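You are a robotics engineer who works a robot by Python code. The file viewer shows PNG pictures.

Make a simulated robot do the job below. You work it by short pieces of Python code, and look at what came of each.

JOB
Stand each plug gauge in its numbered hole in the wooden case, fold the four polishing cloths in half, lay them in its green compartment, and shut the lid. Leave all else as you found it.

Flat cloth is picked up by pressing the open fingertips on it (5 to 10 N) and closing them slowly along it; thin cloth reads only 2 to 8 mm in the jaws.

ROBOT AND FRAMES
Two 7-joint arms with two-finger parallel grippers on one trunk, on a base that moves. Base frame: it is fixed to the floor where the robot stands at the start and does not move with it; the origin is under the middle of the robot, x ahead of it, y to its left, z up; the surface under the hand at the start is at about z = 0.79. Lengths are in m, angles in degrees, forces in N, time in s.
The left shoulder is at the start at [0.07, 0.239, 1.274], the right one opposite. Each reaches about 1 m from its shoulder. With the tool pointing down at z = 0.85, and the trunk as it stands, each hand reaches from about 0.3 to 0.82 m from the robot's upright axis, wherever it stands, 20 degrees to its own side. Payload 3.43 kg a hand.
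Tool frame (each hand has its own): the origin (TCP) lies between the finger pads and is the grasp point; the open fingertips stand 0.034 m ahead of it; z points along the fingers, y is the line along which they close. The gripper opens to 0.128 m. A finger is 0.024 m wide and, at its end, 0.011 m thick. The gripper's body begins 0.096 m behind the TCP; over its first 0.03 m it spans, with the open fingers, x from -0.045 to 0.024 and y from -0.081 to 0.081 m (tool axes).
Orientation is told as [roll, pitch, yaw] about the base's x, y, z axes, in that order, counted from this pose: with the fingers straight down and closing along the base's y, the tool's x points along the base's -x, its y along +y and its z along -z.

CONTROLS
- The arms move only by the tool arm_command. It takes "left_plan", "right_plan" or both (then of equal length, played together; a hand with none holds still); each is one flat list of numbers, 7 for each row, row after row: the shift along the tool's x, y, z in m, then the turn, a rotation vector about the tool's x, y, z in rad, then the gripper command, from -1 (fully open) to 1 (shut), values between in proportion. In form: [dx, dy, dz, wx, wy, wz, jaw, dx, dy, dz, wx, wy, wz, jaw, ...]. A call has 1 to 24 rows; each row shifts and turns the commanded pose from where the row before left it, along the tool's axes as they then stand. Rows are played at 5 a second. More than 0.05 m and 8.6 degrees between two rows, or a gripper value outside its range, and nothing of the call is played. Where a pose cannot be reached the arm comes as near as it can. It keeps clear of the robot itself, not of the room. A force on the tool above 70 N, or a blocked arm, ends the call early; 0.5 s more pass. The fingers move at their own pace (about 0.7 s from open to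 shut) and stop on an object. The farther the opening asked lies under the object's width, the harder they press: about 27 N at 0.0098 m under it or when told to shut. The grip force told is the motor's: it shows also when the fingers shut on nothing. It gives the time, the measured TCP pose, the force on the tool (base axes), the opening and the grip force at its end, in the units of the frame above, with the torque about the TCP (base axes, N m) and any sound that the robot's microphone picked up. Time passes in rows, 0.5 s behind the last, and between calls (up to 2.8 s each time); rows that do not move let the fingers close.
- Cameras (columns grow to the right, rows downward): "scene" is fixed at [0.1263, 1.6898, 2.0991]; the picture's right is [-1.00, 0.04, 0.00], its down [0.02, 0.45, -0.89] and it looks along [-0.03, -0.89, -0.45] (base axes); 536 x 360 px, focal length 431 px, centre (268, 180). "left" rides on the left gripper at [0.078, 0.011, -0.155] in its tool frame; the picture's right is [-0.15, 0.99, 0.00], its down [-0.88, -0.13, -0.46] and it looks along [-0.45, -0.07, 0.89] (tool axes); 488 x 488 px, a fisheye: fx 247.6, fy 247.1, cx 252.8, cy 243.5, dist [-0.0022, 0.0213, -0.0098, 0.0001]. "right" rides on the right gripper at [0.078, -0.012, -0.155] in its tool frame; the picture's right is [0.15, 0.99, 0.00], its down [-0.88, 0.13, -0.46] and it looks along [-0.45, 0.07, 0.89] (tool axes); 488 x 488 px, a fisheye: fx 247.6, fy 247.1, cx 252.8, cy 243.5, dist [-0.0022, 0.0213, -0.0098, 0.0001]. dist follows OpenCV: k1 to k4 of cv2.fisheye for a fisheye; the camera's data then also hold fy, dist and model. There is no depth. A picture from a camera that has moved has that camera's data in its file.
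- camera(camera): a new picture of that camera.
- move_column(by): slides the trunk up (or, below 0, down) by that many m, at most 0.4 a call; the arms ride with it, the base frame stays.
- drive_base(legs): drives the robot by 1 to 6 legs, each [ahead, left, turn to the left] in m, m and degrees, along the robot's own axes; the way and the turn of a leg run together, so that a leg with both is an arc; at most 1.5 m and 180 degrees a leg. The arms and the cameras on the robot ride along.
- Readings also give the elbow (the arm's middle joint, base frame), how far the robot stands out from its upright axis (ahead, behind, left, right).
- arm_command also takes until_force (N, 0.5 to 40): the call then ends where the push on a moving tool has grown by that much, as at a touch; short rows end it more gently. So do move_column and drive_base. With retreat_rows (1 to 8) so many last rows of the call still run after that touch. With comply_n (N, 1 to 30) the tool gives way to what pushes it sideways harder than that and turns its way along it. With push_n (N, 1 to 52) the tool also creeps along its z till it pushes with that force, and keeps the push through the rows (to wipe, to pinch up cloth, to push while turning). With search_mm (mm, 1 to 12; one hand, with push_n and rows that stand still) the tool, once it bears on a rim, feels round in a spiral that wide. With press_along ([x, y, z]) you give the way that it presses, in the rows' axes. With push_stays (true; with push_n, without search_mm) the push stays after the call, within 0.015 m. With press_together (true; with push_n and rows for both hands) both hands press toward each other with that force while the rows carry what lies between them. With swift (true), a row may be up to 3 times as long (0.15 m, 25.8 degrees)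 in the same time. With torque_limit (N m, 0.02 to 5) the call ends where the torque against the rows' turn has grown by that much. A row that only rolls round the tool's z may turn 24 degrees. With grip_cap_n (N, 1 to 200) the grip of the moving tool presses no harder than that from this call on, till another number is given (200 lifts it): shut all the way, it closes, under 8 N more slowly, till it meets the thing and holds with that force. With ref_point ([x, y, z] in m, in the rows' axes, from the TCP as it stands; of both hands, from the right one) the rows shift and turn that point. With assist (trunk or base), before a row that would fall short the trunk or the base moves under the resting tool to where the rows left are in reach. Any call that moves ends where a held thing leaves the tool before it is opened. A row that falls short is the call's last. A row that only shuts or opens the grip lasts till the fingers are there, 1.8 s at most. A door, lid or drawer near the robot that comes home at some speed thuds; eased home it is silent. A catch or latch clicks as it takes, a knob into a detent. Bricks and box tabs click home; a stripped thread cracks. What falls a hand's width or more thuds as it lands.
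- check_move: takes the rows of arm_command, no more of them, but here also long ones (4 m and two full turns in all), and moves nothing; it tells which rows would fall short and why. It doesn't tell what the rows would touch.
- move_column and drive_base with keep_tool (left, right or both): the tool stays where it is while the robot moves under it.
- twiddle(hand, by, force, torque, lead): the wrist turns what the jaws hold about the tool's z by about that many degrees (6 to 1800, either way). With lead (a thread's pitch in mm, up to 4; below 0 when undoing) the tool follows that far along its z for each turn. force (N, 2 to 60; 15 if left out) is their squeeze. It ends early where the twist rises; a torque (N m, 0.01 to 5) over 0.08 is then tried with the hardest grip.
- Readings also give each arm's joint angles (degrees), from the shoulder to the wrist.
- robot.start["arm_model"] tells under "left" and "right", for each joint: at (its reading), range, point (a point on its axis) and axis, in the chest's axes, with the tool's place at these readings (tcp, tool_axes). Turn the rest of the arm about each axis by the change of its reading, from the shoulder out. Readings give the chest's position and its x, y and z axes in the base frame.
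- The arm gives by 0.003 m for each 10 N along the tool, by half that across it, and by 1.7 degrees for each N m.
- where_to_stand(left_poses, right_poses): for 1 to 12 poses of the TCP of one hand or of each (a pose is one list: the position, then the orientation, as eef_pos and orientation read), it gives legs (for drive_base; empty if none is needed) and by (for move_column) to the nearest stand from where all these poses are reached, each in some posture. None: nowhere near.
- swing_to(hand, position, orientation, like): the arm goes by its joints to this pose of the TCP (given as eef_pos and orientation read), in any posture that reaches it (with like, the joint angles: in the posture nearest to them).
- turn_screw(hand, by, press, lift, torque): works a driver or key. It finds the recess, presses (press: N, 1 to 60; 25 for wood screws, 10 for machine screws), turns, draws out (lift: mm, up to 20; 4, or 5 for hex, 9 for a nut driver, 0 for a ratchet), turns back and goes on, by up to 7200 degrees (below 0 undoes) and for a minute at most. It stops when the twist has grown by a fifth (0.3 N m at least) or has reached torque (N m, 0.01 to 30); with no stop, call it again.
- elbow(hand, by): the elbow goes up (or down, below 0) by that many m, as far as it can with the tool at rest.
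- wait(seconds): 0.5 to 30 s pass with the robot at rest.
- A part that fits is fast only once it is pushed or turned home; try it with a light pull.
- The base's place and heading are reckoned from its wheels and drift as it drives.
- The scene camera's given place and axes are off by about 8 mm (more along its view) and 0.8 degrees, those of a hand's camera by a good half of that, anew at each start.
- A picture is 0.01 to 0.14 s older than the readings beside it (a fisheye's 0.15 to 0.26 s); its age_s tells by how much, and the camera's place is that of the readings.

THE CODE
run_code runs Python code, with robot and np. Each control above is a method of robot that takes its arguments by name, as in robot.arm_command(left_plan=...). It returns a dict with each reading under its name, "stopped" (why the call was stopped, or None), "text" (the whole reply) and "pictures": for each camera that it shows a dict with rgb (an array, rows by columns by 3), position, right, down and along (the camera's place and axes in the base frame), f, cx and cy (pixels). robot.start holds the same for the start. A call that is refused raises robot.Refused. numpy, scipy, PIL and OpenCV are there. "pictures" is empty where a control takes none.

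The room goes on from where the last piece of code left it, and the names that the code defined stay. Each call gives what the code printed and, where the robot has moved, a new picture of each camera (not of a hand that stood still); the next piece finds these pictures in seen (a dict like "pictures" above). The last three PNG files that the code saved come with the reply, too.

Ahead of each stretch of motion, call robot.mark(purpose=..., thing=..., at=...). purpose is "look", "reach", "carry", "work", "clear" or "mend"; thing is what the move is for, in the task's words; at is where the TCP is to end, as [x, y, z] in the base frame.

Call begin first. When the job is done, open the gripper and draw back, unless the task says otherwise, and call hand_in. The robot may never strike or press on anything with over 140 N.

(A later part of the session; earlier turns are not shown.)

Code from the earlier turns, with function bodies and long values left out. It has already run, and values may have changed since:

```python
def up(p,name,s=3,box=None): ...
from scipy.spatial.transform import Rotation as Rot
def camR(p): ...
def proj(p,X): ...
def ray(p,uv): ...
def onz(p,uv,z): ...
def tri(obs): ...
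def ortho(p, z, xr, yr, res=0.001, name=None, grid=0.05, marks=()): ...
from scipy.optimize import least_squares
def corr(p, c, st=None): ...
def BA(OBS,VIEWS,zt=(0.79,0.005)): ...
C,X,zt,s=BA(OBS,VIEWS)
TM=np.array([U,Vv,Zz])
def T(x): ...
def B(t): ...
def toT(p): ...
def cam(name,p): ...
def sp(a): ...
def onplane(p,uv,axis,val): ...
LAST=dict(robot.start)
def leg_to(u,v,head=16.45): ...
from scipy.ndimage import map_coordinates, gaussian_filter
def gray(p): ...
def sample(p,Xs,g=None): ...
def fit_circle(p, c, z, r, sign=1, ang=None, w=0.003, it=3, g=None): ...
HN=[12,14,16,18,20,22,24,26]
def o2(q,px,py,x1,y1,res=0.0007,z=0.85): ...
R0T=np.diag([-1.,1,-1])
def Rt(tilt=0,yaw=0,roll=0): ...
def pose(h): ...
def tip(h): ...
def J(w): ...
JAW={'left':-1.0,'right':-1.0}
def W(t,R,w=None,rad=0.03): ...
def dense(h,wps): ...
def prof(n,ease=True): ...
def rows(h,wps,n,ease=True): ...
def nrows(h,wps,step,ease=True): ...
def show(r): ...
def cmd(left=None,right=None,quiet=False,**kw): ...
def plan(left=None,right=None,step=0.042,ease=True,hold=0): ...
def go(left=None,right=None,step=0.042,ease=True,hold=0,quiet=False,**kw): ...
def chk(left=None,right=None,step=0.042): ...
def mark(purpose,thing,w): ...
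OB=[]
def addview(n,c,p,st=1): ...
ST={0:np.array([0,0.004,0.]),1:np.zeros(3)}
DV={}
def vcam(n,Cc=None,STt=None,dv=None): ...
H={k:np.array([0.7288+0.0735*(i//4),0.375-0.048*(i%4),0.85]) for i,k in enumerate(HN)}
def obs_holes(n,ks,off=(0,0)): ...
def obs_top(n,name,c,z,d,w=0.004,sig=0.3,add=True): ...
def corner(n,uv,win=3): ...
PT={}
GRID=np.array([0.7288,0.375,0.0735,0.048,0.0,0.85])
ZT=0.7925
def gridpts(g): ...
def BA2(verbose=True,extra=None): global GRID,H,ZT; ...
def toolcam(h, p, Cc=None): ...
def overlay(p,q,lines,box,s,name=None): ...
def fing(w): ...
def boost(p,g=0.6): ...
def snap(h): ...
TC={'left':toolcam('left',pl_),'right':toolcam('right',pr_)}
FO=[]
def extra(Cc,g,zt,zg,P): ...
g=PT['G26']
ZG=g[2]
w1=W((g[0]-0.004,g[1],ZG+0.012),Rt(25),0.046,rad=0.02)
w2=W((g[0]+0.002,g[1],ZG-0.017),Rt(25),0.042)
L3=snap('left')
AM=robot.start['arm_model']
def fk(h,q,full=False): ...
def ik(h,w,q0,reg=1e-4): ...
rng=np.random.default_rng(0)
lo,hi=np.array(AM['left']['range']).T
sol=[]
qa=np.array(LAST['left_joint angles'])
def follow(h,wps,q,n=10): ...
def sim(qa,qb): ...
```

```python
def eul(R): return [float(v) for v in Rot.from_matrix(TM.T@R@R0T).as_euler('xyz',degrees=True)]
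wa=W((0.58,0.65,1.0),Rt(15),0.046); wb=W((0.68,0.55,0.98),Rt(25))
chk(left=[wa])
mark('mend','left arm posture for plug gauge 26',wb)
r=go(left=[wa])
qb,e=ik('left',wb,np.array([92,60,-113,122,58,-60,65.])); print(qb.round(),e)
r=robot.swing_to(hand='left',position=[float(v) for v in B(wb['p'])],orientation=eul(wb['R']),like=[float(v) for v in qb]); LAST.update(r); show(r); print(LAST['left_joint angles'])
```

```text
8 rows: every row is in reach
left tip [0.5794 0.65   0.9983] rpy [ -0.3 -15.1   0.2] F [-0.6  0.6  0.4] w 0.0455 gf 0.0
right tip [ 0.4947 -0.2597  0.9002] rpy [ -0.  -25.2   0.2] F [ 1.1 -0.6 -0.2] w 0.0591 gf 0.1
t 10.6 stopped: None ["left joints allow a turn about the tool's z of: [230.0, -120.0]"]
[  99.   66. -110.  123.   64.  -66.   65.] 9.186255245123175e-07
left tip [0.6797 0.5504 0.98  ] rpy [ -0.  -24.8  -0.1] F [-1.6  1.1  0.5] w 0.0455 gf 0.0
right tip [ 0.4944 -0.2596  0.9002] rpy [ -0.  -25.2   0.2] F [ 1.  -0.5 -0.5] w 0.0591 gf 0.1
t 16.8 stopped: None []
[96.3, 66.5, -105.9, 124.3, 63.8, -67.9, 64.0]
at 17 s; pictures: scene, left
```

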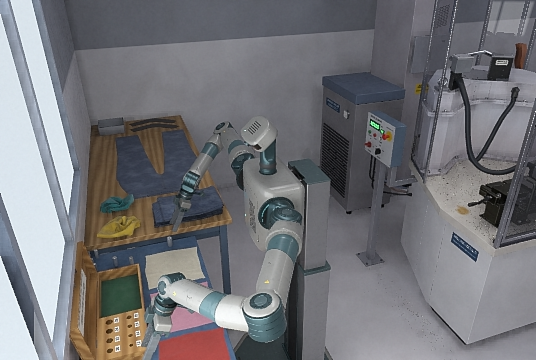

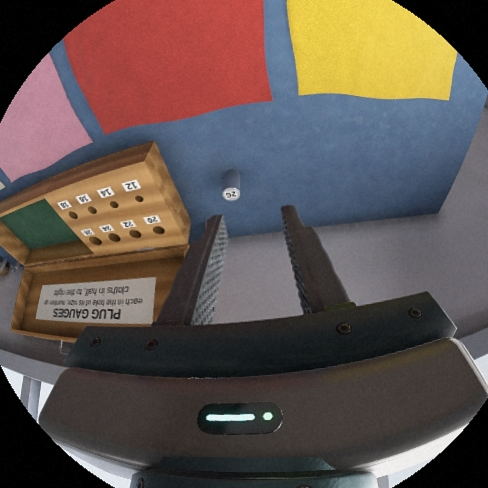

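```python
def go(left=None,right=None,step=0.042,ease=True,hold=0,quiet=False,check=True,**kw):
    pl=plan(left,right,step,ease,hold); n=len(next(iter(pl.values())))
    for i in range(0,n,24):
        part={h:x[i:i+24] for h,x in pl.items()}
        if check:
            t=robot.check_move(**{h+'_plan':[float(v) for v in x.ravel()] for h,x in part.items()})['text']
            if 'every row is in reach' not in t: raise RuntimeError('not played: '+t)
        r=cmd(**part,quiet=quiet,**kw)
        if r['stopped'] or 'out of reach' in r['text']:
            if not kw.get('until_force'): raise RuntimeError('stopped: '+str(r['stopped'])+r['text'][-400:])
            break
    return r
L4=seen['left']; addview('L4','left',L4)
obs_holes('L3',HN); obs_holes('L4',HN); obs_top('L3','G26',g,ZG,26); obs_top('L4','G26',g,ZG,26)
s=BA2(extra=extra); g=PT['G26']; ZG=g[2]
w1=W((g[0]-0.012,g[1],ZG+0.03),Rt(25),0.044,rad=0.03); w2=W((g[0]+0.002,g[1],ZG-0.017),Rt(25),0.044)
mark('reach','plug gauge 26',w2); go(left=[w1,w2],step=0.035)
L5=snap('left'); addview('L5','left',L5)
c,r_=obs_top('L5','G26',g,ZG,26,add=False)
def cyl(g,d,zs,col='lime'): return [([(g[0]+d/2000*np.cos(a),g[1]+d/2000*np.sin(a),z) for a in np.linspace(0,6.29,40)],col) for z in zs]
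overlay(boost(L5),vcam('L5'),cyl(g,26,(ZG,ZT)),(190,180,330,300),9,'a.png')
```

```text
L3 12 [0.1 1.3] 13.2 0.15;  L3 14 [0.1 1. ] 15.1 0.1;  L3 16 [0.1 0.7] 17.3 0.16;  L3 18 [0.2 0.4] 19.2 0.24;  L3 20 [0.2 1.3] 21.1 0.16;  L3 22 [0.3 1.1] 23.0 0.25;  L3 24 [0.6 0.9] 25.1 0.23;  L3 26 [0.7 0.8] 27.1 0.18;
  L4 12 [-0.6  4.1] 12.8 0.1;  L4 14 [-0.9  4.9] 14.5 0.15;  L4 16 [-1.   5.9] 16.8 0.1;  L4 18 [-1.4  7. ] 18.2 0.19;  L4 20 [-1.2  4.6] 20.6 0.2;  L4 22 [-2.   5.5] 22.0 0.3;  L4 24 [-2.4  6.4] 24.2 0.25;  L4 26 [-2.4  7.2] 26.7 0.43;
  L3 G26 [0.7659 0.5117] 26.0 0.15
  L4 G26 [0.7659 0.5137] 25.7 0.32
rms 0.7548332471462709 
C {'left': array([ 0.0107,  0.0024,  0.0072,  0.0001, -0.0012,  0.004 ]), 'right': array([-0.004 ,  0.0046,  0.0007, -0.0035,  0.0006,  0.0036])} 
sd [0.0017 0.0014 0.0013 0.0003 0.0007 0.0011 0.0022 0.0015 0.0013 0.0003 0.0008 0.0012] 
grid [0.7358 0.3752 0.0739 0.0481 0.0075 0.847 ] [0.0008 0.0004 0.0002 0.0001 0.0017 0.0011] zt 0.7893015299377909 zg 0.8359879366706089 ST {1: array([0., 0., 0.]), 0: array([ 0.0011, -0.001 , -0.0006])}
G24 [ 0.5201 -0.2696  0.8359]
G26 [0.7667 0.5108 0.8361]
left tip [0.7697 0.5103 0.8196] rpy [ -0.1 -25.    0.1] F [-1.1  0.9  0.9] w 0.0455 gf 0.0
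right tip [ 0.4943 -0.2599  0.9003] rpy [ -0.  -25.2   0.2] F [ 1.  -0.6 -0.4] w 0.0591 gf 0.0
t 19.1 stopped: None ["left joints allow a turn about the tool's z of: [260.0, -200.0]"]
  L5 G26 [0.7681 0.5104] 25.2 0.11
at 19 s; pictures: scene, left, a.png
```

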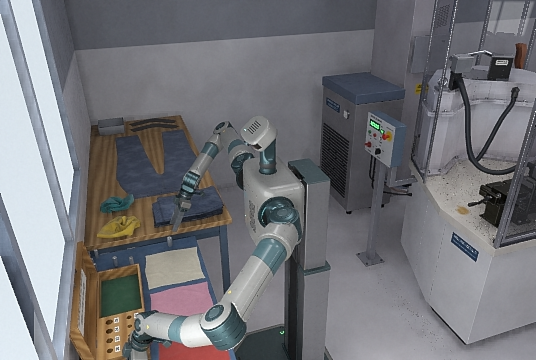

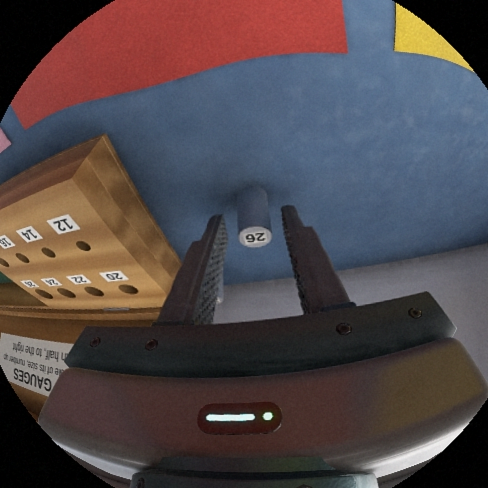

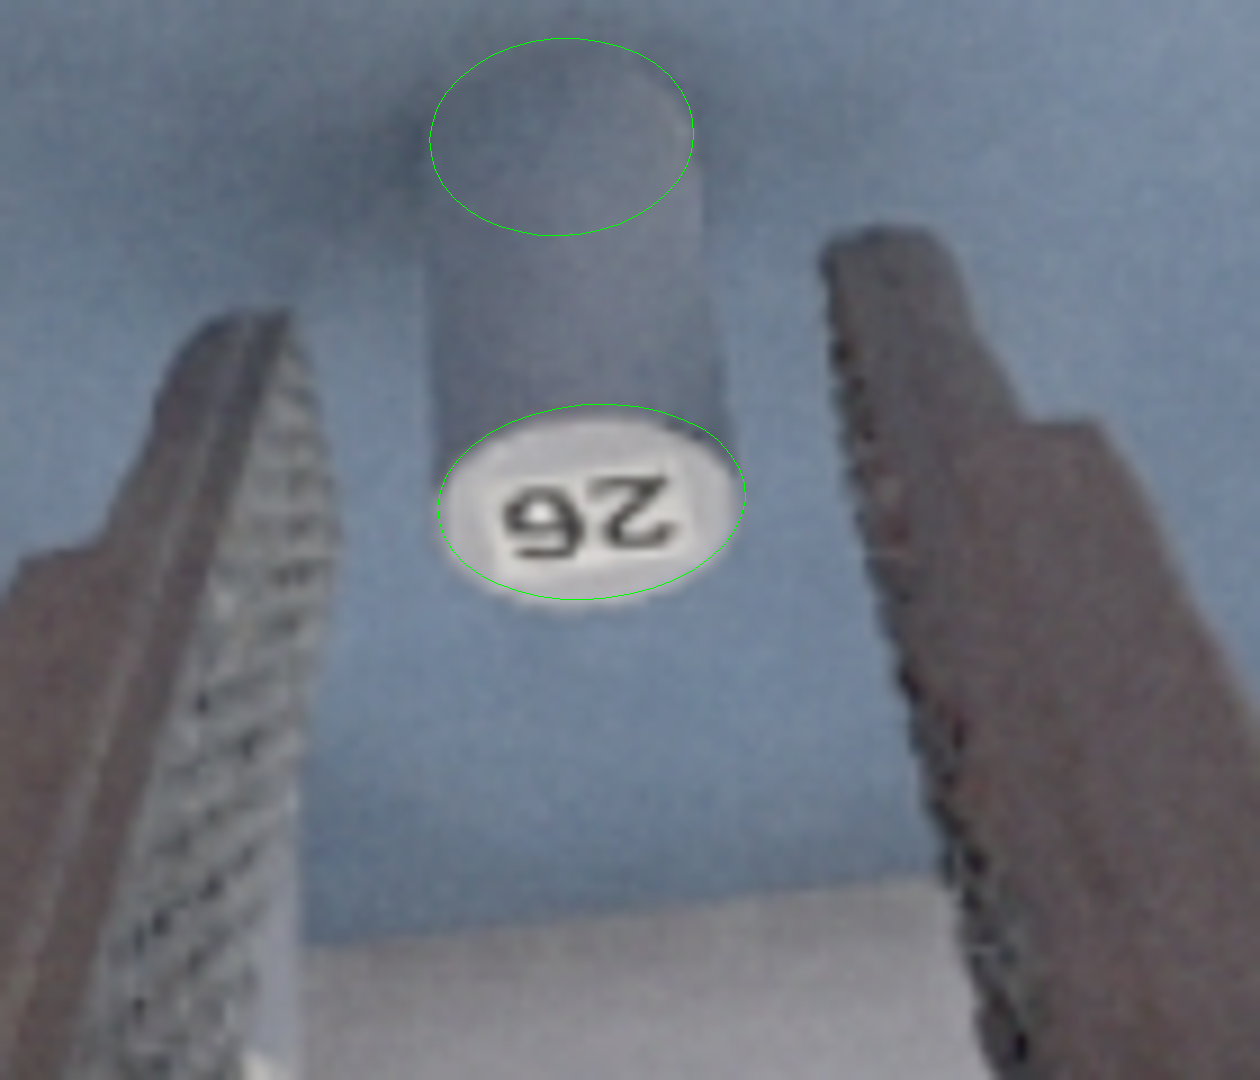

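```python
OB[:]=[o for o in OB if o[0]!='L4']
L5b=snap('left'); addview('L5','left',L5b); print(L5['position'],L5b['position'],L5b['age_s'])
obs_holes('L5',[12,14,16,20,22,24,26]); obs_top('L5','G26',g,ZG,26)
s=BA2(extra=extra); g=PT['G26']; ZG=g[2]
def grip(h,w=0,n=1,**kw):
    j=1.0 if w<=0 else J(w)
    return cmd(**{h:np.array([np.r_[np.zeros(6),j]]*n)},**kw)
mark('reach','plug gauge 26',w2); grip('left')
tg=tip('left'); L6=snap('left'); addview('L6','left',L6)
c,r_=obs_top('L6','G26',g,ZG,26,add=False)
off=np.r_[c[0]-tg[0],c[1]-tg[1],ZT-tg[2]]; print('gauge bottom minus tip',off)
tgt=H[26]+np.array([0,0,0.008])-off
w1=W((tg[0],tg[1],tgt[2]+0.025),Rt(25),rad=0.035); w2=W(tgt+[0,0,0.025],Rt(25),rad=0.03); w3=W(tgt,Rt(25))
mark('carry','plug gauge 26',w3); go(left=[w1,w2,w3])
L7=snap('left'); addview('L7','left',L7); obs_holes('L7',[12,14,16,18,20,22,24])
gb=tip('left')+off
c,r_=obs_top('L7','G26',gb,gb[2]+ZG-ZT,26,add=False); print(gb,H[26])
overlay(boost(L7),vcam('L7'),cyl(gb,26,(gb[2],gb[2]+ZG-ZT))+cyl(H[26],27,[H[26][2]],'red'),(190,160,330,280),9,'a.png')
```

```text
[0.446  0.6752 0.9581] [0.446  0.6752 0.9581] 0.221
  L5 12 [ 1.1 -0.6] 13.4 0.15;  L5 14 [ 1.1 -0.7] 15.2 0.15;  L5 16 [ 1.4 -1.1] 17.5 0.21;  L5 20 [ 1.5 -0.5] 20.9 0.15;  L5 22 [ 1.7 -0.8] 23.1 0.22;  L5 24 [ 1.7 -1.1] 25.2 0.31;  L5 26 [ 1.8 -1.7] 27.3 0.41;
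  L5 G26 [0.7681 0.5103] 25.2 0.15
rms 0.6534141337331841 
C {'left': array([ 0.0109,  0.002 ,  0.0062, -0.    , -0.0012,  0.0036]), 'right': array([-0.004 ,  0.0048,  0.0003, -0.0035,  0.0007,  0.0032])} 
sd [0.0015 0.0013 0.0012 0.0003 0.0007 0.0011 0.0021 0.0015 0.0013 0.0003 0.0008 0.0012] 
grid [0.7357 0.375  0.074  0.0481 0.0072 0.8473] [0.0008 0.0004 0.0002 0.0001 0.0017 0.0011] zt 0.7895621338797532 zg 0.8367407730274599 ST {1: array([0., 0., 0.]), 0: array([ 0.001 , -0.0013, -0.0005])}
G24 [ 0.5195 -0.2696  0.8366]
G26 [0.7664 0.5105 0.8368]
left tip [0.7697 0.5106 0.8195] rpy [  0.1 -24.9   0.1] F [-1.3  1.2  1.1] w 0.0253 gf 26.7
right tip [ 0.4944 -0.2598  0.9003] rpy [ -0.  -25.2   0.2] F [ 1.3 -0.7 -0.4] w 0.0591 gf 0.0
t 20.0 stopped: None ["left joints allow a turn about the tool's z of: [260.0, -200.0]"]
  L6 G26 [0.7675 0.5099] 25.3 0.22
gauge bottom minus tip [-0.0022 -0.0007 -0.0299]
left tip [0.8124 0.232  0.8855] rpy [  0.  -25.2   0.1] F [-0.9  1.1 -0.3] w 0.0253 gf 27.4
right tip [ 0.4945 -0.26    0.9003] rpy [ -0.  -25.2   0.2] F [ 1.5 -0.3 -0.2] w 0.0591 gf 0.1
t 22.8 stopped: None ["left joints allow a turn about the tool's z of: [270.0, -150.0]"]
  L7 12 [-0.8  0.8] 13.2 0.09;  L7 14 [-0.8  1. ] 15.2 0.05;  L7 16 [-0.8  1.2] 17.1 0.07;  L7 18 [-0.7  1.3] 19.0 0.06;  L7 20 [-1.3  0.7] 20.9 0.11;  L7 22 [-1.2  0.9] 22.8 0.11;  L7 24 [-1.2  1. ] 24.8 0.15;
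  L7 G26 [0.8103 0.2313] 25.3 0.25
[0.8102 0.2314 0.8556] [0.8108 0.2312 0.8473]
at 23 s; pictures: scene, left, a.png
```

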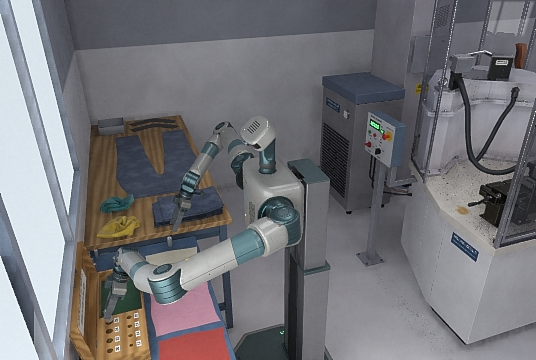

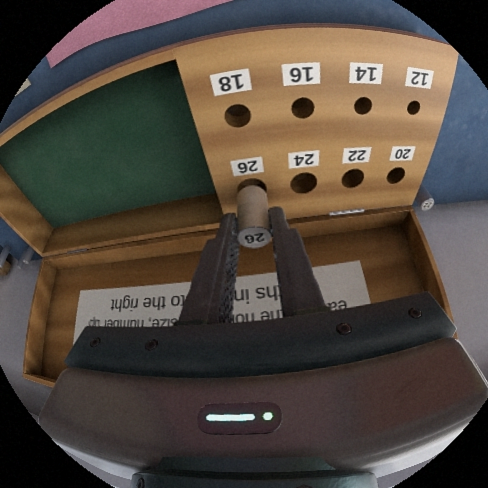

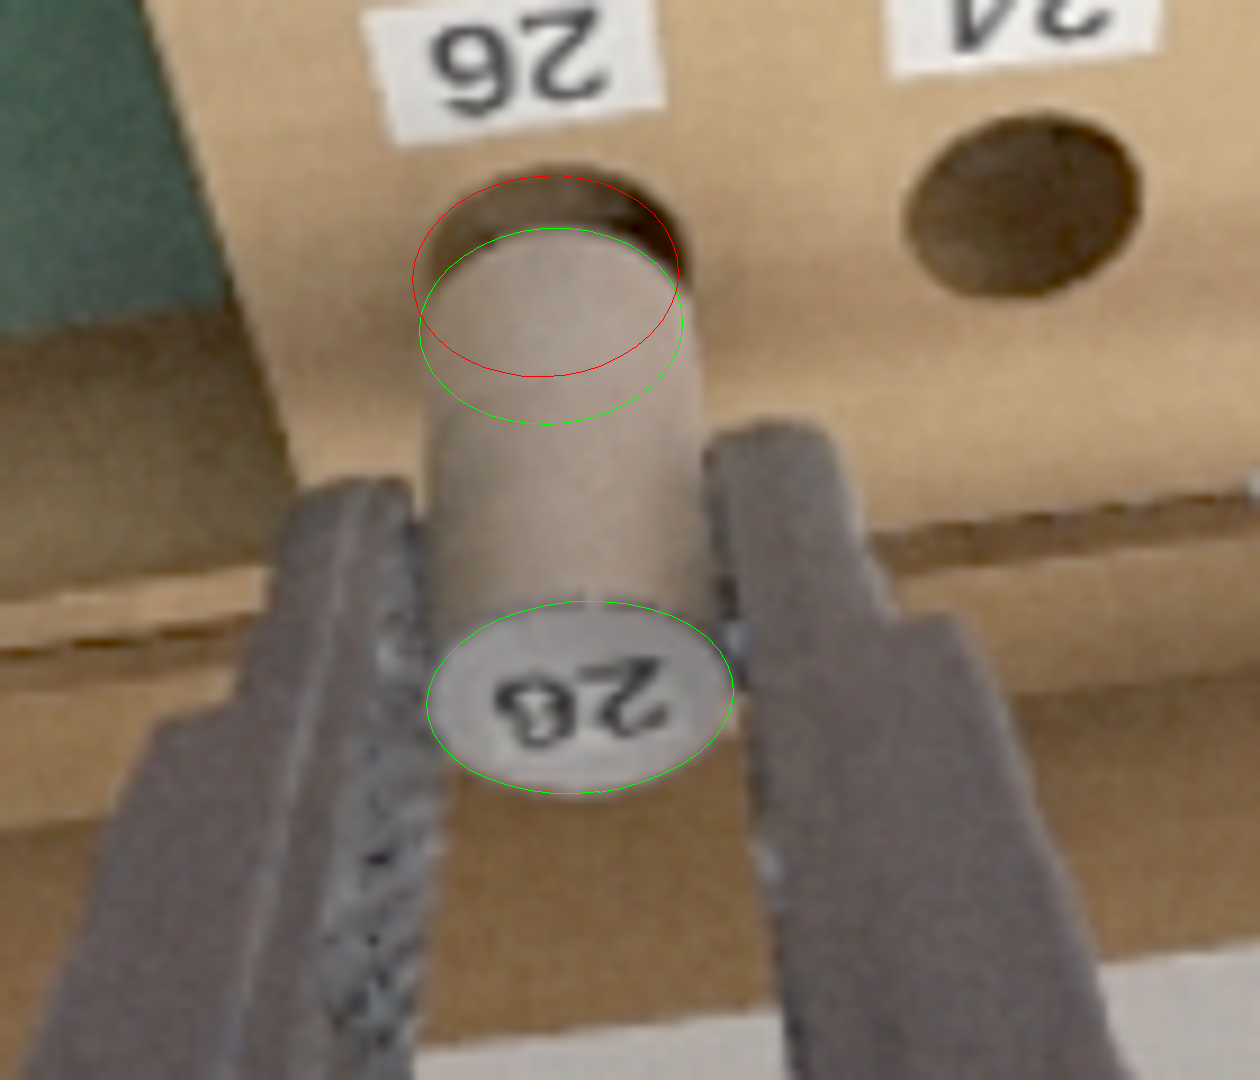

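```python
import inspect
SIG=[0.0015,0.0007]
def BA2(verbose=True,extra=None):
    global GRID,H,ZT,ZG
    names=sorted({o[1] for o in OB if o[1][0]!='h'}); views=sorted({o[0] for o in OB}); sts=[s for s in ST if s!=1]
    for nm in names:
        if nm not in PT:
            oo=[(vcam(o[0]),o[2]) for o in OB if o[1]==nm]
            PT[nm]=onz(*oo[0],ZG if nm[0]=='G' else ZT)
    x0=np.r_[C['left'],C['right'],GRID,ZT,ZG,np.ravel([ST[s] for s in sts]),np.ravel([DV.get(v,np.zeros(6)) for v in views]),np.ravel([PT[n] for n in names])]
    a=20+3*len(sts); b=a+6*len(views)
    byv={v:[o for o in OB if o[0]==v] for v in views}
    def un(x):
        S={1:np.zeros(3)}; S.update(dict(zip(sts,x[20:a].reshape(-1,3))))
        return {'left':x[:6],'right':x[6:12]},x[12:18],x[18],x[19],S,dict(zip(views,x[a:b].reshape(-1,6))),dict(zip(names,x[b:].reshape(-1,3)))
    def f(x):
        Cc,g,zt,zg,S,D,P=un(x); P=dict(P); P.update({'h%d'%k:v for k,v in gridpts(g).items()}); r=[]
        for v in views:
            q=vcam(v,Cc,S,D[v]); oo=byv[v]
            r.append(((proj(q,np.array([P[o[1]] for o in oo]))-np.array([o[2] for o in oo]))/np.array([o[3] for o in oo])[:,None]).ravel())
        for v in views: r+=[D[v][:3]/SIG[0],D[v][3:]/SIG[1]]
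        for c in Cc: r+=[Cc[c][:3]/0.006,Cc[c][3:]/0.003]
        for s in sts: r.append(S[s]/np.array([.01,.01,.02]))
        r.append([(zt-0.79)/0.005])
        for n in names:
            if n[0] in 'bpry' and n[1] in 'NF': r.append([(P[n][2]-zt-0.002)/0.001])
            if n[0]=='G': r.append([(P[n][2]-zg)/0.0005])
        if extra: r.append(extra(Cc,g,zt,zg,P))
        return np.concatenate(r)
    s=least_squares(f,x0,loss='soft_l1',x_scale=0.001,max_nfev=25)
    Cc,GRID,ZT,ZG,S,D,P=un(s.x); C.update(Cc); ST.update(S); DV.update(D); PT.update(P); H=gridpts(GRID)
    if verbose:
        print('rms %.2f'%np.std(s.fun),'C',Cc,'\ngrid',GRID,'zt %.4f zg %.4f'%(ZT,ZG))
        print({n:P[n] for n in names if n[0]=='G'})
    return s
obs_holes('L6',[12,14,16,20,22,24,26]); obs_top('L6','G26',g,ZG,26)
s=BA2(extra=extra)
for v in DV: print(v,(DV[v]*1000).round(1))
def incam(q,X): return camR(q)@(X-q['position'])
def fromcam(q,x): return q['position']+camR(q).T@x
c,_=obs_top('L6','G26',g,ZG,26,add=False)
bc=incam(vcam('L6'),np.r_[c,ZT]); gb=fromcam(vcam('L7'),bc); print('bottom',gb,'hole',H[26])
ARC=np.arange(115,246,5)
print('bottom arc',fit_circle(vcam('L7'),gb,gb[2],0.013,sign=-1,ang=ARC,w=0.002))
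print('hole arc',fit_circle(vcam('L7'),H[26],H[26][2],0.0135,sign=1,ang=np.arange(100,261,5),w=0.002))
obs_top('L7','G26',gb,gb[2]+ZG-ZT,26,add=False)
overlay(boost(L7),vcam('L7'),cyl(gb,26,(gb[2],gb[2]+ZG-ZT))+cyl(H[26],27,[H[26][2]],'red'),(220,170,290,255),14,'a.png')
```

```text
L6 12 [0.7 0.5] 13.3 0.11;  L6 14 [0.8 0.4] 15.2 0.15;  L6 16 [0.8 0.2] 17.3 0.2;  L6 20 [0.9 0.7] 21.0 0.2;  L6 22 [0.9 0.6] 22.9 0.25;  L6 24 [0.9 0.4] 25.0 0.27;  L6 26 [0.9 0.4] 27.1 0.36;
  L6 G26 [0.7675 0.5099] 25.3 0.22
rms 0.64 C {'left': array([ 0.0112,  0.0021,  0.0059,  0.    , -0.0012,  0.0035]), 'right': array([-0.0041,  0.0054,  0.0002, -0.0034,  0.0008,  0.0031])} 
grid [0.7356 0.3753 0.0739 0.0481 0.007  0.8475] zt 0.7897 zg 0.8373
{'G24': array([ 0.5193, -0.2695,  0.8371]), 'G26': array([0.7661, 0.5105, 0.8374])}
L0 [-0.   0.1  0.3 -0.1  0.1 -0.1]
L1 [-0.4 -0.3  0.7  0.6 -0.2 -0.1]
L2 [ 0.4 -0.2  0.1 -0.2 -0.1  0.4]
R0 [ 0.1 -0.3 -0.4  0.1 -0.   0.1]
R1 [-0.3 -0.4  0.4  1.2  0.1 -0.1]
R2 [ 0.2 -0.2  0.2  0.1  0.2  0. ]
L3 [ 0.2  0.1 -0.5 -0.9  0.2  0.9]
L4 [ 1.   5.7  3.7 -0.2  0.3 -0.4]
L5 [-0.4  0.4 -0.3  0.  -0.3 -0.1]
L6 [-0.4  0.4 -0.1 -0.1 -0.4 -0.6]
L7 [ 1.   0.1 -0.  -0.7  0.7 -0. ]
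  L6 G26 [0.7663 0.5099] 25.2 0.24
bottom [0.8105 0.2305 0.8564] hole [0.8106 0.2316 0.8475]
bottom arc (array([0.8102, 0.2312]), np.float64(0.012198363825325641), 0.1476868342698244)
hole arc (array([0.8098, 0.2316]), np.float64(0.012947661464304514), 0.10021337306855352)
  L7 G26 [0.8104 0.2306] 25.3 0.28
at 23 s; pictures: a.png
```

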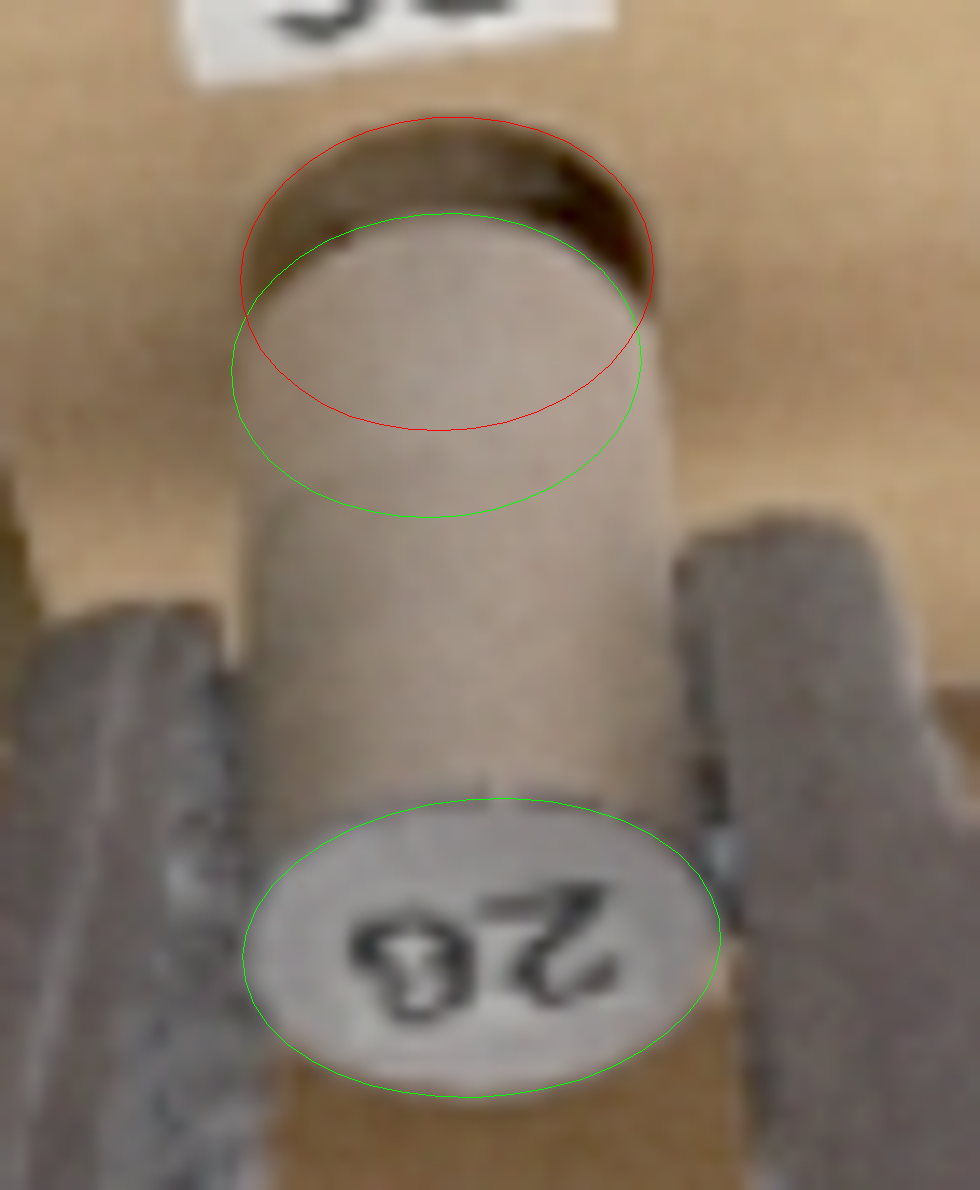

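```python
def rel(h,steps,w=None):
    R=pose(h)[1]; j=JAW[h] if w is None else (1.0 if w<=0 else J(w))
    return np.array([np.r_[R.T@np.array(d,float),0,0,0,j] for d in steps])
t0=tip('left')
mark('carry','plug gauge 26',W(t0-[0,0,0.032],Rt(25)))
r=cmd(left=rel('left',[(-0.0002,0.0005,-0.004)]+[(0,0,-0.004)]*7),until_force=5)
print('down',t0-tip('left'))
```

```text
left tip [0.8131 0.2321 0.8555] rpy [  0.  -25.4   0. ] F [1.2 1.8 2.7] w 0.0253 gf 27.0
right tip [ 0.4944 -0.2602  0.9002] rpy [ -0.  -25.2   0.2] F [ 1.  -0.5 -0.3] w 0.0591 gf 0.1
t 24.9 stopped: None ["left joints allow a turn about the tool's z of: [270.0, -150.0]"]
down [-0.0006 -0.0001  0.03  ]
at 25 s; pictures: scene, left
```

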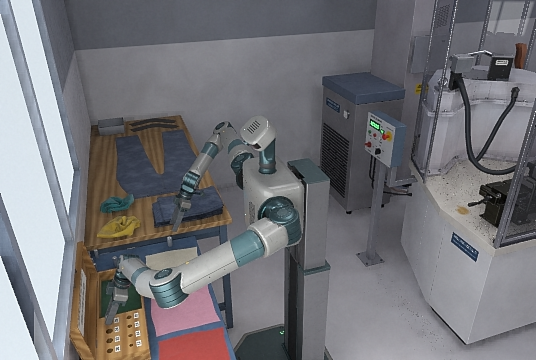

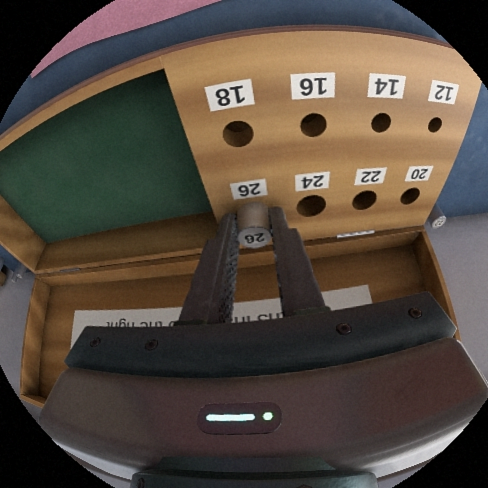

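```python
L8=snap('left'); t0=tip('left')
mark('clear','plug gauge 26',W(t0+[-0.008,0,0.04],Rt(25)))
grip('left',0.036,quiet=True)
L9=snap('left'); addview('L9','left',L9); addview('L8','left',L8)
gt=fromcam(vcam('L8'),bc)+[0,0,ZG-ZT]
c1,_=obs_top('L8','G26',gt,gt[2],26,add=False); c2,_=obs_top('L9','G26',gt,gt[2],26,add=False); print(gt)
G2=np.array([0.866,0.453,ZG])
w1=W(t0+[-0.008,0,0.045],Rt(25),0.036,rad=0.025); w2=W((0.80,0.44,0.905),Rt(30),0.04,rad=0.04); w3=W((0.845,0.455,0.872),Rt(30),0.04)
mark('reach','plug gauge 22',w3); go(left=[w1,w2,w3])
L10=snap('left'); addview('L10','left',L10)
obs_holes('L10',[20,22])
c,r_=obs_top('L10','G22',G2,ZG,21,add=False,w=0.006)
overlay(boost(L10),vcam('L10'),cyl(c,22,(ZG,ZT))+cyl(H[26],26,[gt[2]],'red'),(20,150,330,330),4,'a.png')
```

```text
L8 G26 [0.8105 0.2316] 25.1 0.27
  L9 G26 [0.8104 0.2325] 25.2 0.22
[0.8107 0.2314 0.8733]
left tip [0.844  0.4563 0.87  ] rpy [ -0.3 -30.    0. ] F [-1.5  0.5  1. ] w 0.0393 gf 0.0
right tip [ 0.4943 -0.2599  0.9004] rpy [ -0.  -25.2   0.2] F [ 0.8 -0.4 -0.8] w 0.0591 gf 0.1
t 28.9 stopped: None ["left joints allow a turn about the tool's z of: [260.0, -190.0]"]
  L10 20 [0.9 1. ] 21.1 0.1;  L10 22 [1.1 0.8] 23.2 0.1;
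  L10 G22 [0.8695 0.4517] 21.9 0.28
at 29 s; pictures: scene, left, a.png
```

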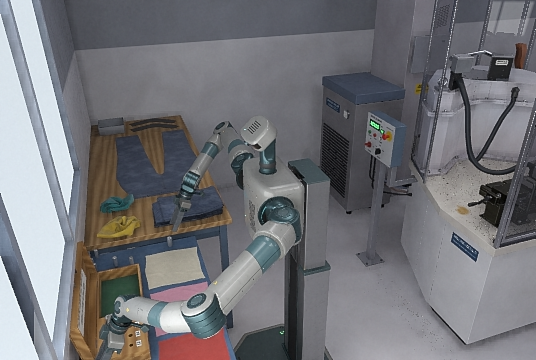

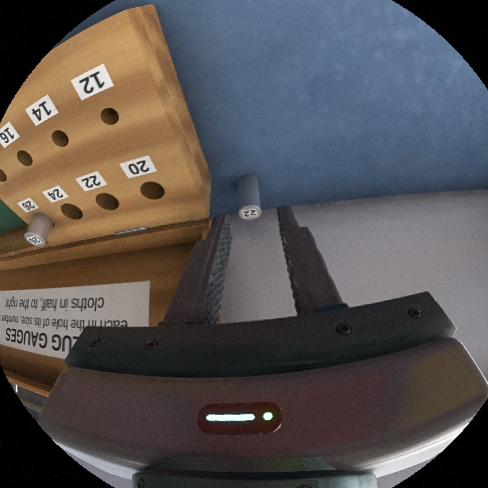

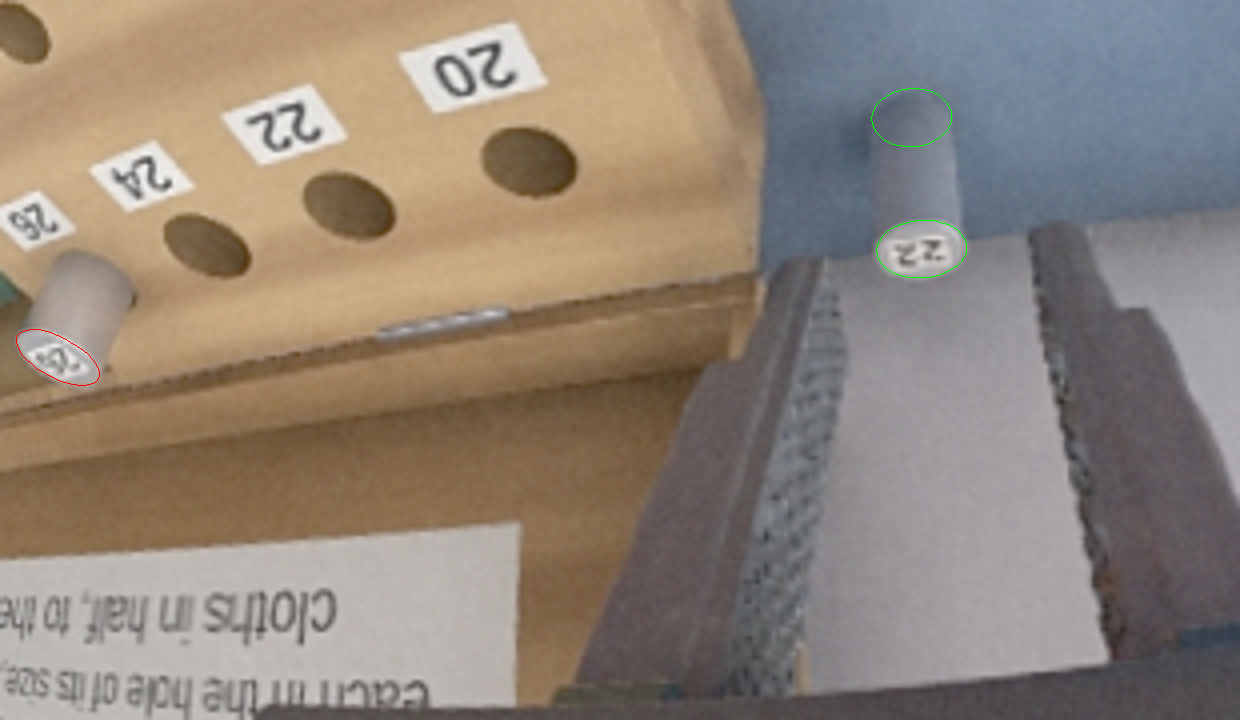

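```python
NV=[10]
def view(h):
    NV[0]+=1; n=h[0].upper()+str(NV[0]); p=snap(h); addview(n,h,p,st=STN); return n,p
STN=1
def pick(h,d,c,R,wopen=None,dz=0.016):
    wopen=d/1000+0.011 if wopen is None else wopen
    tt=np.array([c[0],c[1],ZG-dz]); f=R[:,2].copy(); f[2]=0
    w1=W(tt-f*0.02+[0,0,0.03],R,wopen,rad=0.015); w2=W(tt+f*0.004,R,wopen)
    mark('reach','plug gauge %d'%d,w2); go(**{h:[w1,w2]},step=0.025,quiet=True)
    n,p=view(h); c2,r_=obs_top(n,'G%d'%d,c,ZG,d,add=False); t=tip(h)
    e=R.T@np.r_[c2-t[:2],0]; print('gauge minus tip',(c2-t[:2])*1000,'across',e[1]*1000,'tip',t)
    overlay(boost(p),vcam(n),cyl(c2,d,(ZG,ZT)),(170,170,340,300),6,'a.png')
    return c2,e[1]
c,e=pick('left',22,c,Rt(30),0.031)
show(dict(text='',stopped=None))
```

```text
L11 G22 [0.8659 0.451 ] 20.6 0.21
gauge minus tip [-5.8296 -0.2621] across -0.2620685605683182 tip [0.8717 0.4513 0.8213]
left tip [0.8717 0.4513 0.8213] rpy [  0.3 -30.1  -0.2] F [-1.5  1.3  1.1] w 0.0313 gf 0.0
right tip [ 0.4944 -0.2601  0.9   ] rpy [ -0.  -25.2   0.2] F [ 0.7 -0.3 -0.8] w 0.0591 gf 0.0
t 30.1 stopped: None ['']
at 30 s; pictures: scene, left, a.png
```

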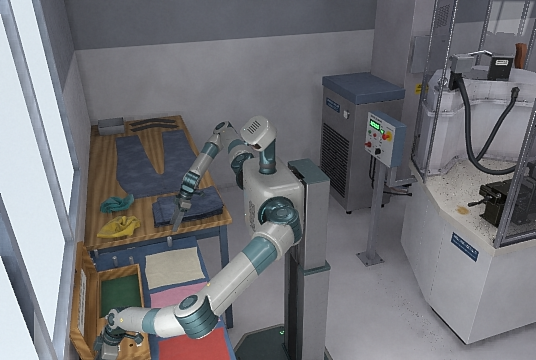

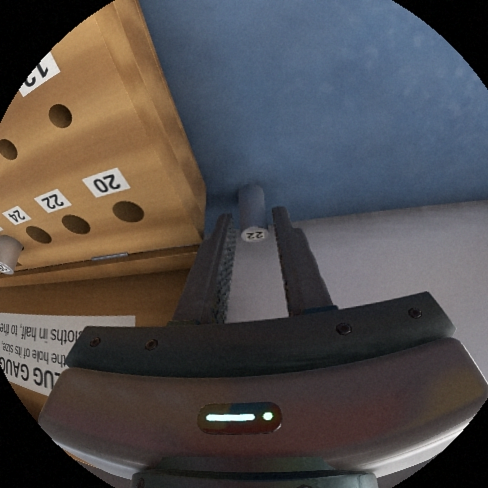

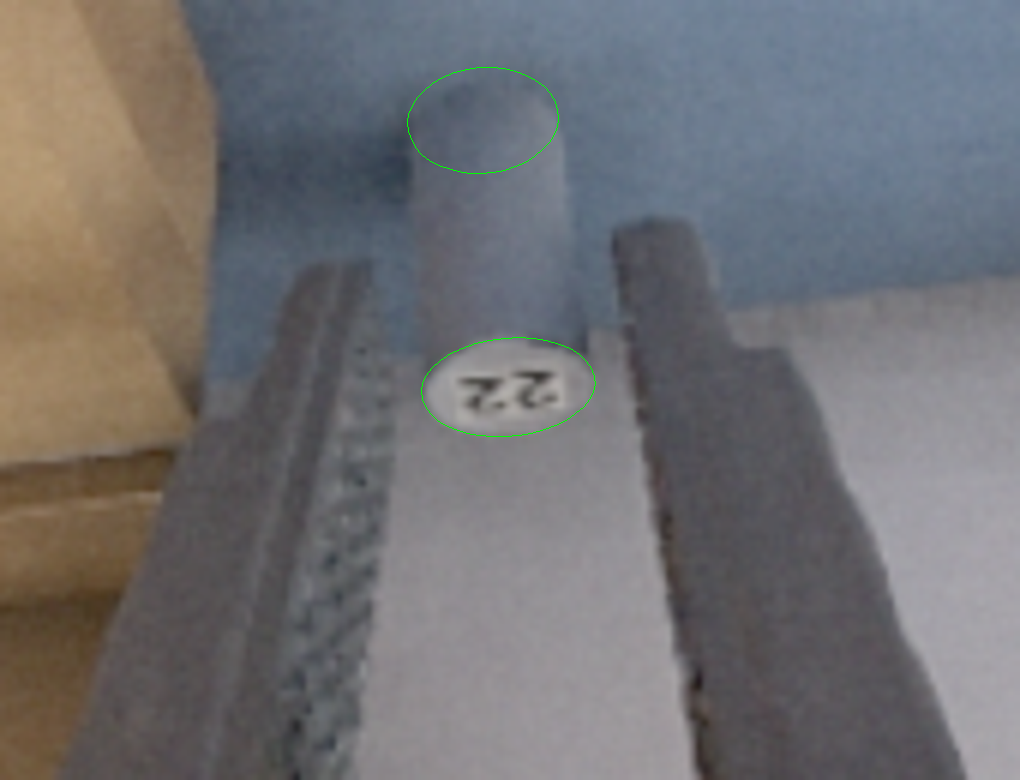

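```python
FREE=set(HN)-{26}
def localize(n,ks):
    DV[n]=np.zeros(6); q=vcam(n); oo=[]
    for k in ks:
        uv=proj(q,H[k])
        if not(12<uv[0]<476 and 12<uv[1]<300): continue
        cc,r_,e=fit_circle(q,H[k][:2],H[k][2],k/2000+0.0005,w=0.004,it=4)
        if e<0.3 and abs(r_*2000-k-0.9)<1.2 and np.linalg.norm(cc-H[k][:2])<0.006: oo.append((k,proj(q,np.r_[cc,H[k][2]])))
    if not oo: print('no holes in',n); return []
    def f(x): return np.r_[((proj(vcam(n,dv=x),np.array([H[k] for k,_ in oo]))-np.array([u for _,u in oo]))/0.15).ravel(),x[:3]/0.002,x[3:]/0.001]
    s=least_squares(f,np.zeros(6),x_scale=0.001,loss='soft_l1'); DV[n]=s.x
    print('localized',n,[k for k,_ in oo],(s.x*1000).round(1),'rms %.2f'%np.std(s.fun))
    return oo
def arc_fit(q,c,z,r,sign,ang,w=0.002):
    c=np.array(c[:2],float); a=np.radians(ang); D=np.stack([np.cos(a),np.sin(a)],-1)
    for k in range(3):
        rr=np.linspace(r-w,r+w,61); P=c+rr[None,:,None]*D[:,None,:]
        I=sample(q,np.concatenate([P,np.full(P.shape[:2]+(1,),z)],-1))
        G=sign*np.gradient(gaussian_filter(I,(0,2)),axis=1); E=c+rr[G[:,2:-2].argmax(1)+2][:,None]*D
        s=least_squares(lambda x:(np.linalg.norm(E-x,axis=1)-r)*1000,c,loss='cauchy',f_scale=0.3); c=s.x
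    return c,float(np.median(np.abs(s.fun)))
HELD={}
def take(h,d,c):
    grip(h,quiet=True); w=LAST[h+'_grip_width']; print('grip width',w,'force',LAST[h+'_finger_force'])
    n,p=view(h); localize(n,FREE); c2,r_=obs_top(n,'G%d'%d,c,ZG,d,add=False)
    q=vcam(n); b=np.r_[c2,ZT]; q0=vcam(n,dv=np.zeros(6))
    HELD[h]=dict(d=d,bc=incam(q,b),off=fromcam(q0,incam(q,b))-tip(h),R=pose(h)[1])
    print('off',HELD[h]['off']); return w
def hover(h,via,R=None,up=0.008):
    d=HELD[h]['d']; R0_=HELD[h]['R']; R=R0_ if R is None else R
    off=R@R0_.T@HELD[h]['off']; tgt=H[d]+[0,0,up]-off+BIAS[h]
    w2=W(tgt+[0,0,0.035],R,rad=0.025); w3=W(tgt,R); return via+[w2,w3]
BIAS={'left':np.array([-0.0005,0.0005,0]),'right':np.zeros(3)}
def measure(h):
    d=HELD[h]['d']; n,p=view(h); oo=localize(n,FREE-{d}); q=vcam(n); gb=fromcam(q,HELD[h]['bc'])
    a0=np.degrees(np.arctan2(*(q['position']-gb)[[1,0]]))
    cb,eb=arc_fit(q,gb,gb[2],d/2000-0.0007,-1,a0+np.arange(-55,56,5))
    ch,eh=arc_fit(q,H[d],H[d][2],d/2000+0.0004,1,a0+np.arange(-75,76,5))
    ct,rt,et=fit_circle(q,gb,gb[2]+ZG-ZT,d/2000-0.0003,sign=-1,w=0.002)
    print('height %.1f'%((gb[2]-H[d][2])*1000),'mm from hole: model',((gb-H[d])[:2]*1000).round(1),'foot',((cb-H[d][:2])*1000).round(1),round(eb,2),'top',((ct-H[d][:2])*1000).round(1),round(et,2),'hole arc',((ch-H[d][:2])*1000).round(1),round(eh,2))
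    overlay(boost(p),q,cyl(cb,d-1.4,[gb[2]])+cyl(gb,d,[gb[2]+ZG-ZT],'cyan')+cyl(ch,d+0.8,[H[d][2]],'red'),(210,165,300,260),11,'a.png')
    HELD[h].update(gb=gb,cb=cb,ch=ch,oo=oo,n=n)
    return ch-cb,gb[2]-H[d][2]
take('left',22,c); t0=tip('left'); R=HELD['left']['R']
wp=hover('left',[W(t0+[-0.01,0.002,0.04],R,rad=0.02),W((0.83,0.44,0.915),R,rad=0.03)])
mark('carry','plug gauge 22',wp[-1]); go(left=wp,quiet=True)
dl,hh=measure('left'); print(dl,hh)
```

```text
grip width 0.0212 force 26.7
localized L12 [12, 20, 22, 24] [ 0.6 -0.  -0.1 -0.8 -0.8  0.3] rms 0.43
  L12 G22 [0.8695 0.4499] 21.1 0.37
off [-0.0023 -0.0004 -0.0309]
localized L13 [12, 14, 16, 18, 20, 24] [ 0.  -0.6 -2.3 -0.7  2.2 -1.3] rms 0.83
height 11.1 mm from hole: model [-0.2  0.2] foot [-0.3  0.2] 0.21 top [-0.3  0.4] 0.19 hole arc [-0.  -0.1] 0.13
[ 0.0002 -0.0003] 0.011149003626352294
at 33 s; pictures: scene, left, a.png
```

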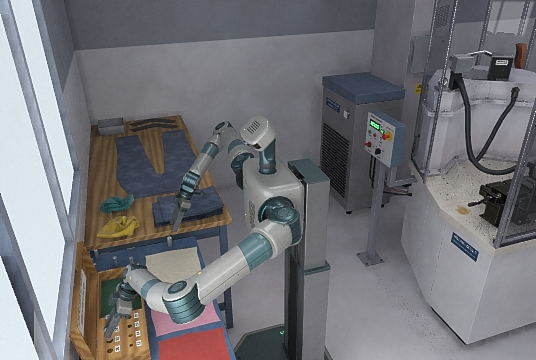

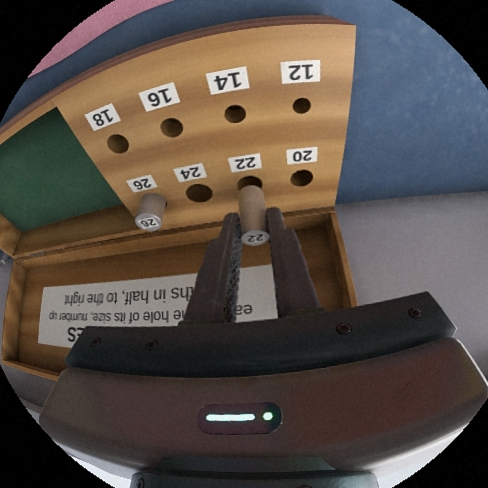

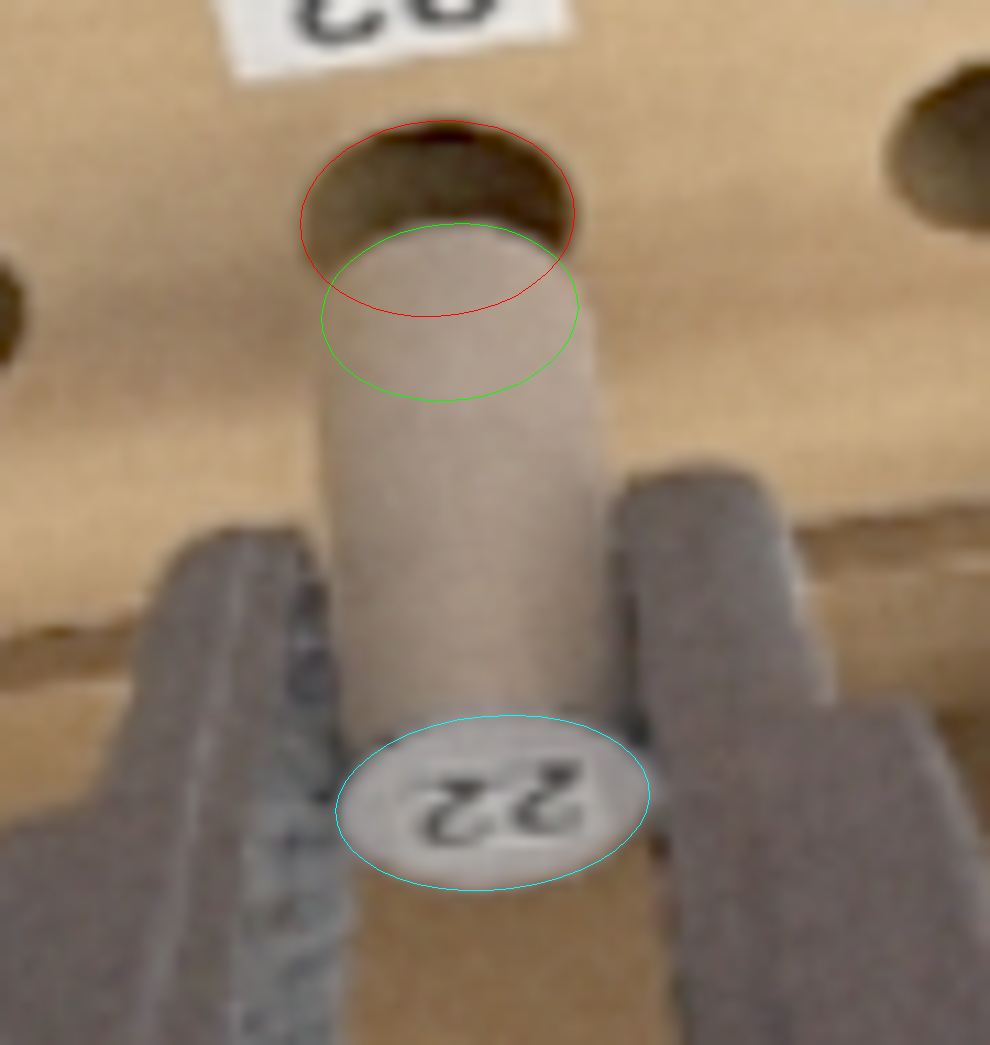

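```python
def view(h):
    NV[0]+=1; n=h[0].upper()+str(NV[0]); snap(h); p=snap(h); addview(n,h,p,st=STN); return n,p
def insert(h,dl,hh,depth=0.0235):
    t0=tip(h); F0=T(LAST[h+'_wrist_force']); tot=hh+depth; n=int(np.ceil(tot/0.0045))
    mark('carry','plug gauge %d'%HELD[h]['d'],W(t0+[dl[0],dl[1],-tot],HELD[h]['R']))
    r=cmd(**{h:rel(h,[(dl[0],dl[1],-tot/n)]+[(0,0,-tot/n)]*(n-1))},until_force=5,quiet=True)
    mv=tip(h)-t0; dep=-mv[2]-hh
    print('moved',(mv*1000).round(1),'depth %.1f'%(dep*1000),'dF',(T(LAST[h+'_wrist_force'])-F0).round(1),r['stopped'])
    return dep
dl,hh=measure('left'); print(dl,hh)
if np.linalg.norm(dl)<0.002: dep=insert('left',dl,hh)
```

```text
localized L14 [12, 14, 16, 18, 20, 24] [-0.  -0.5 -2.3 -0.7  2.2 -1.3] rms 0.83
height 11.1 mm from hole: model [-0.2  0.2] foot [-0.3  0.3] 0.2 top [-0.4  0.4] 0.19 hole arc [-0.1 -0.1] 0.08
[ 0.0002 -0.0003] 0.011141397772379436
left tip [0.8123 0.3283 0.8573] rpy [ -0.  -30.2  -0.1] F [-1.5  0.9  0.3] w 0.0212 gf 27.2
right tip [ 0.4946 -0.2603  0.8998] rpy [ -0.  -25.2   0.2] F [ 0.6 -0.9 -0.1] w 0.0591 gf 0.1
t 35.1 stopped: stopped in row 8 (left hand): the force on the tool changed by as much as was asked; the commanded pose now lies on the row's line, as far along as the tool got ["left joints allow a turn about the tool's z of: [280.0, -170.0]", "stopped in row 8 (left hand): the force on the tool changed by as much as was asked; the commanded pose now lies on the row's line, as far along as the tool got"]
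moved [  0.5  -0.8 -29.9] depth 18.8 dF [-0.7  0.1  0. ] stopped in row 8 (left hand): the force on the tool changed by as much as was asked; the commanded pose now lies on the row's line, as far along as the tool got
at 35 s; pictures: scene, left, a.png
```

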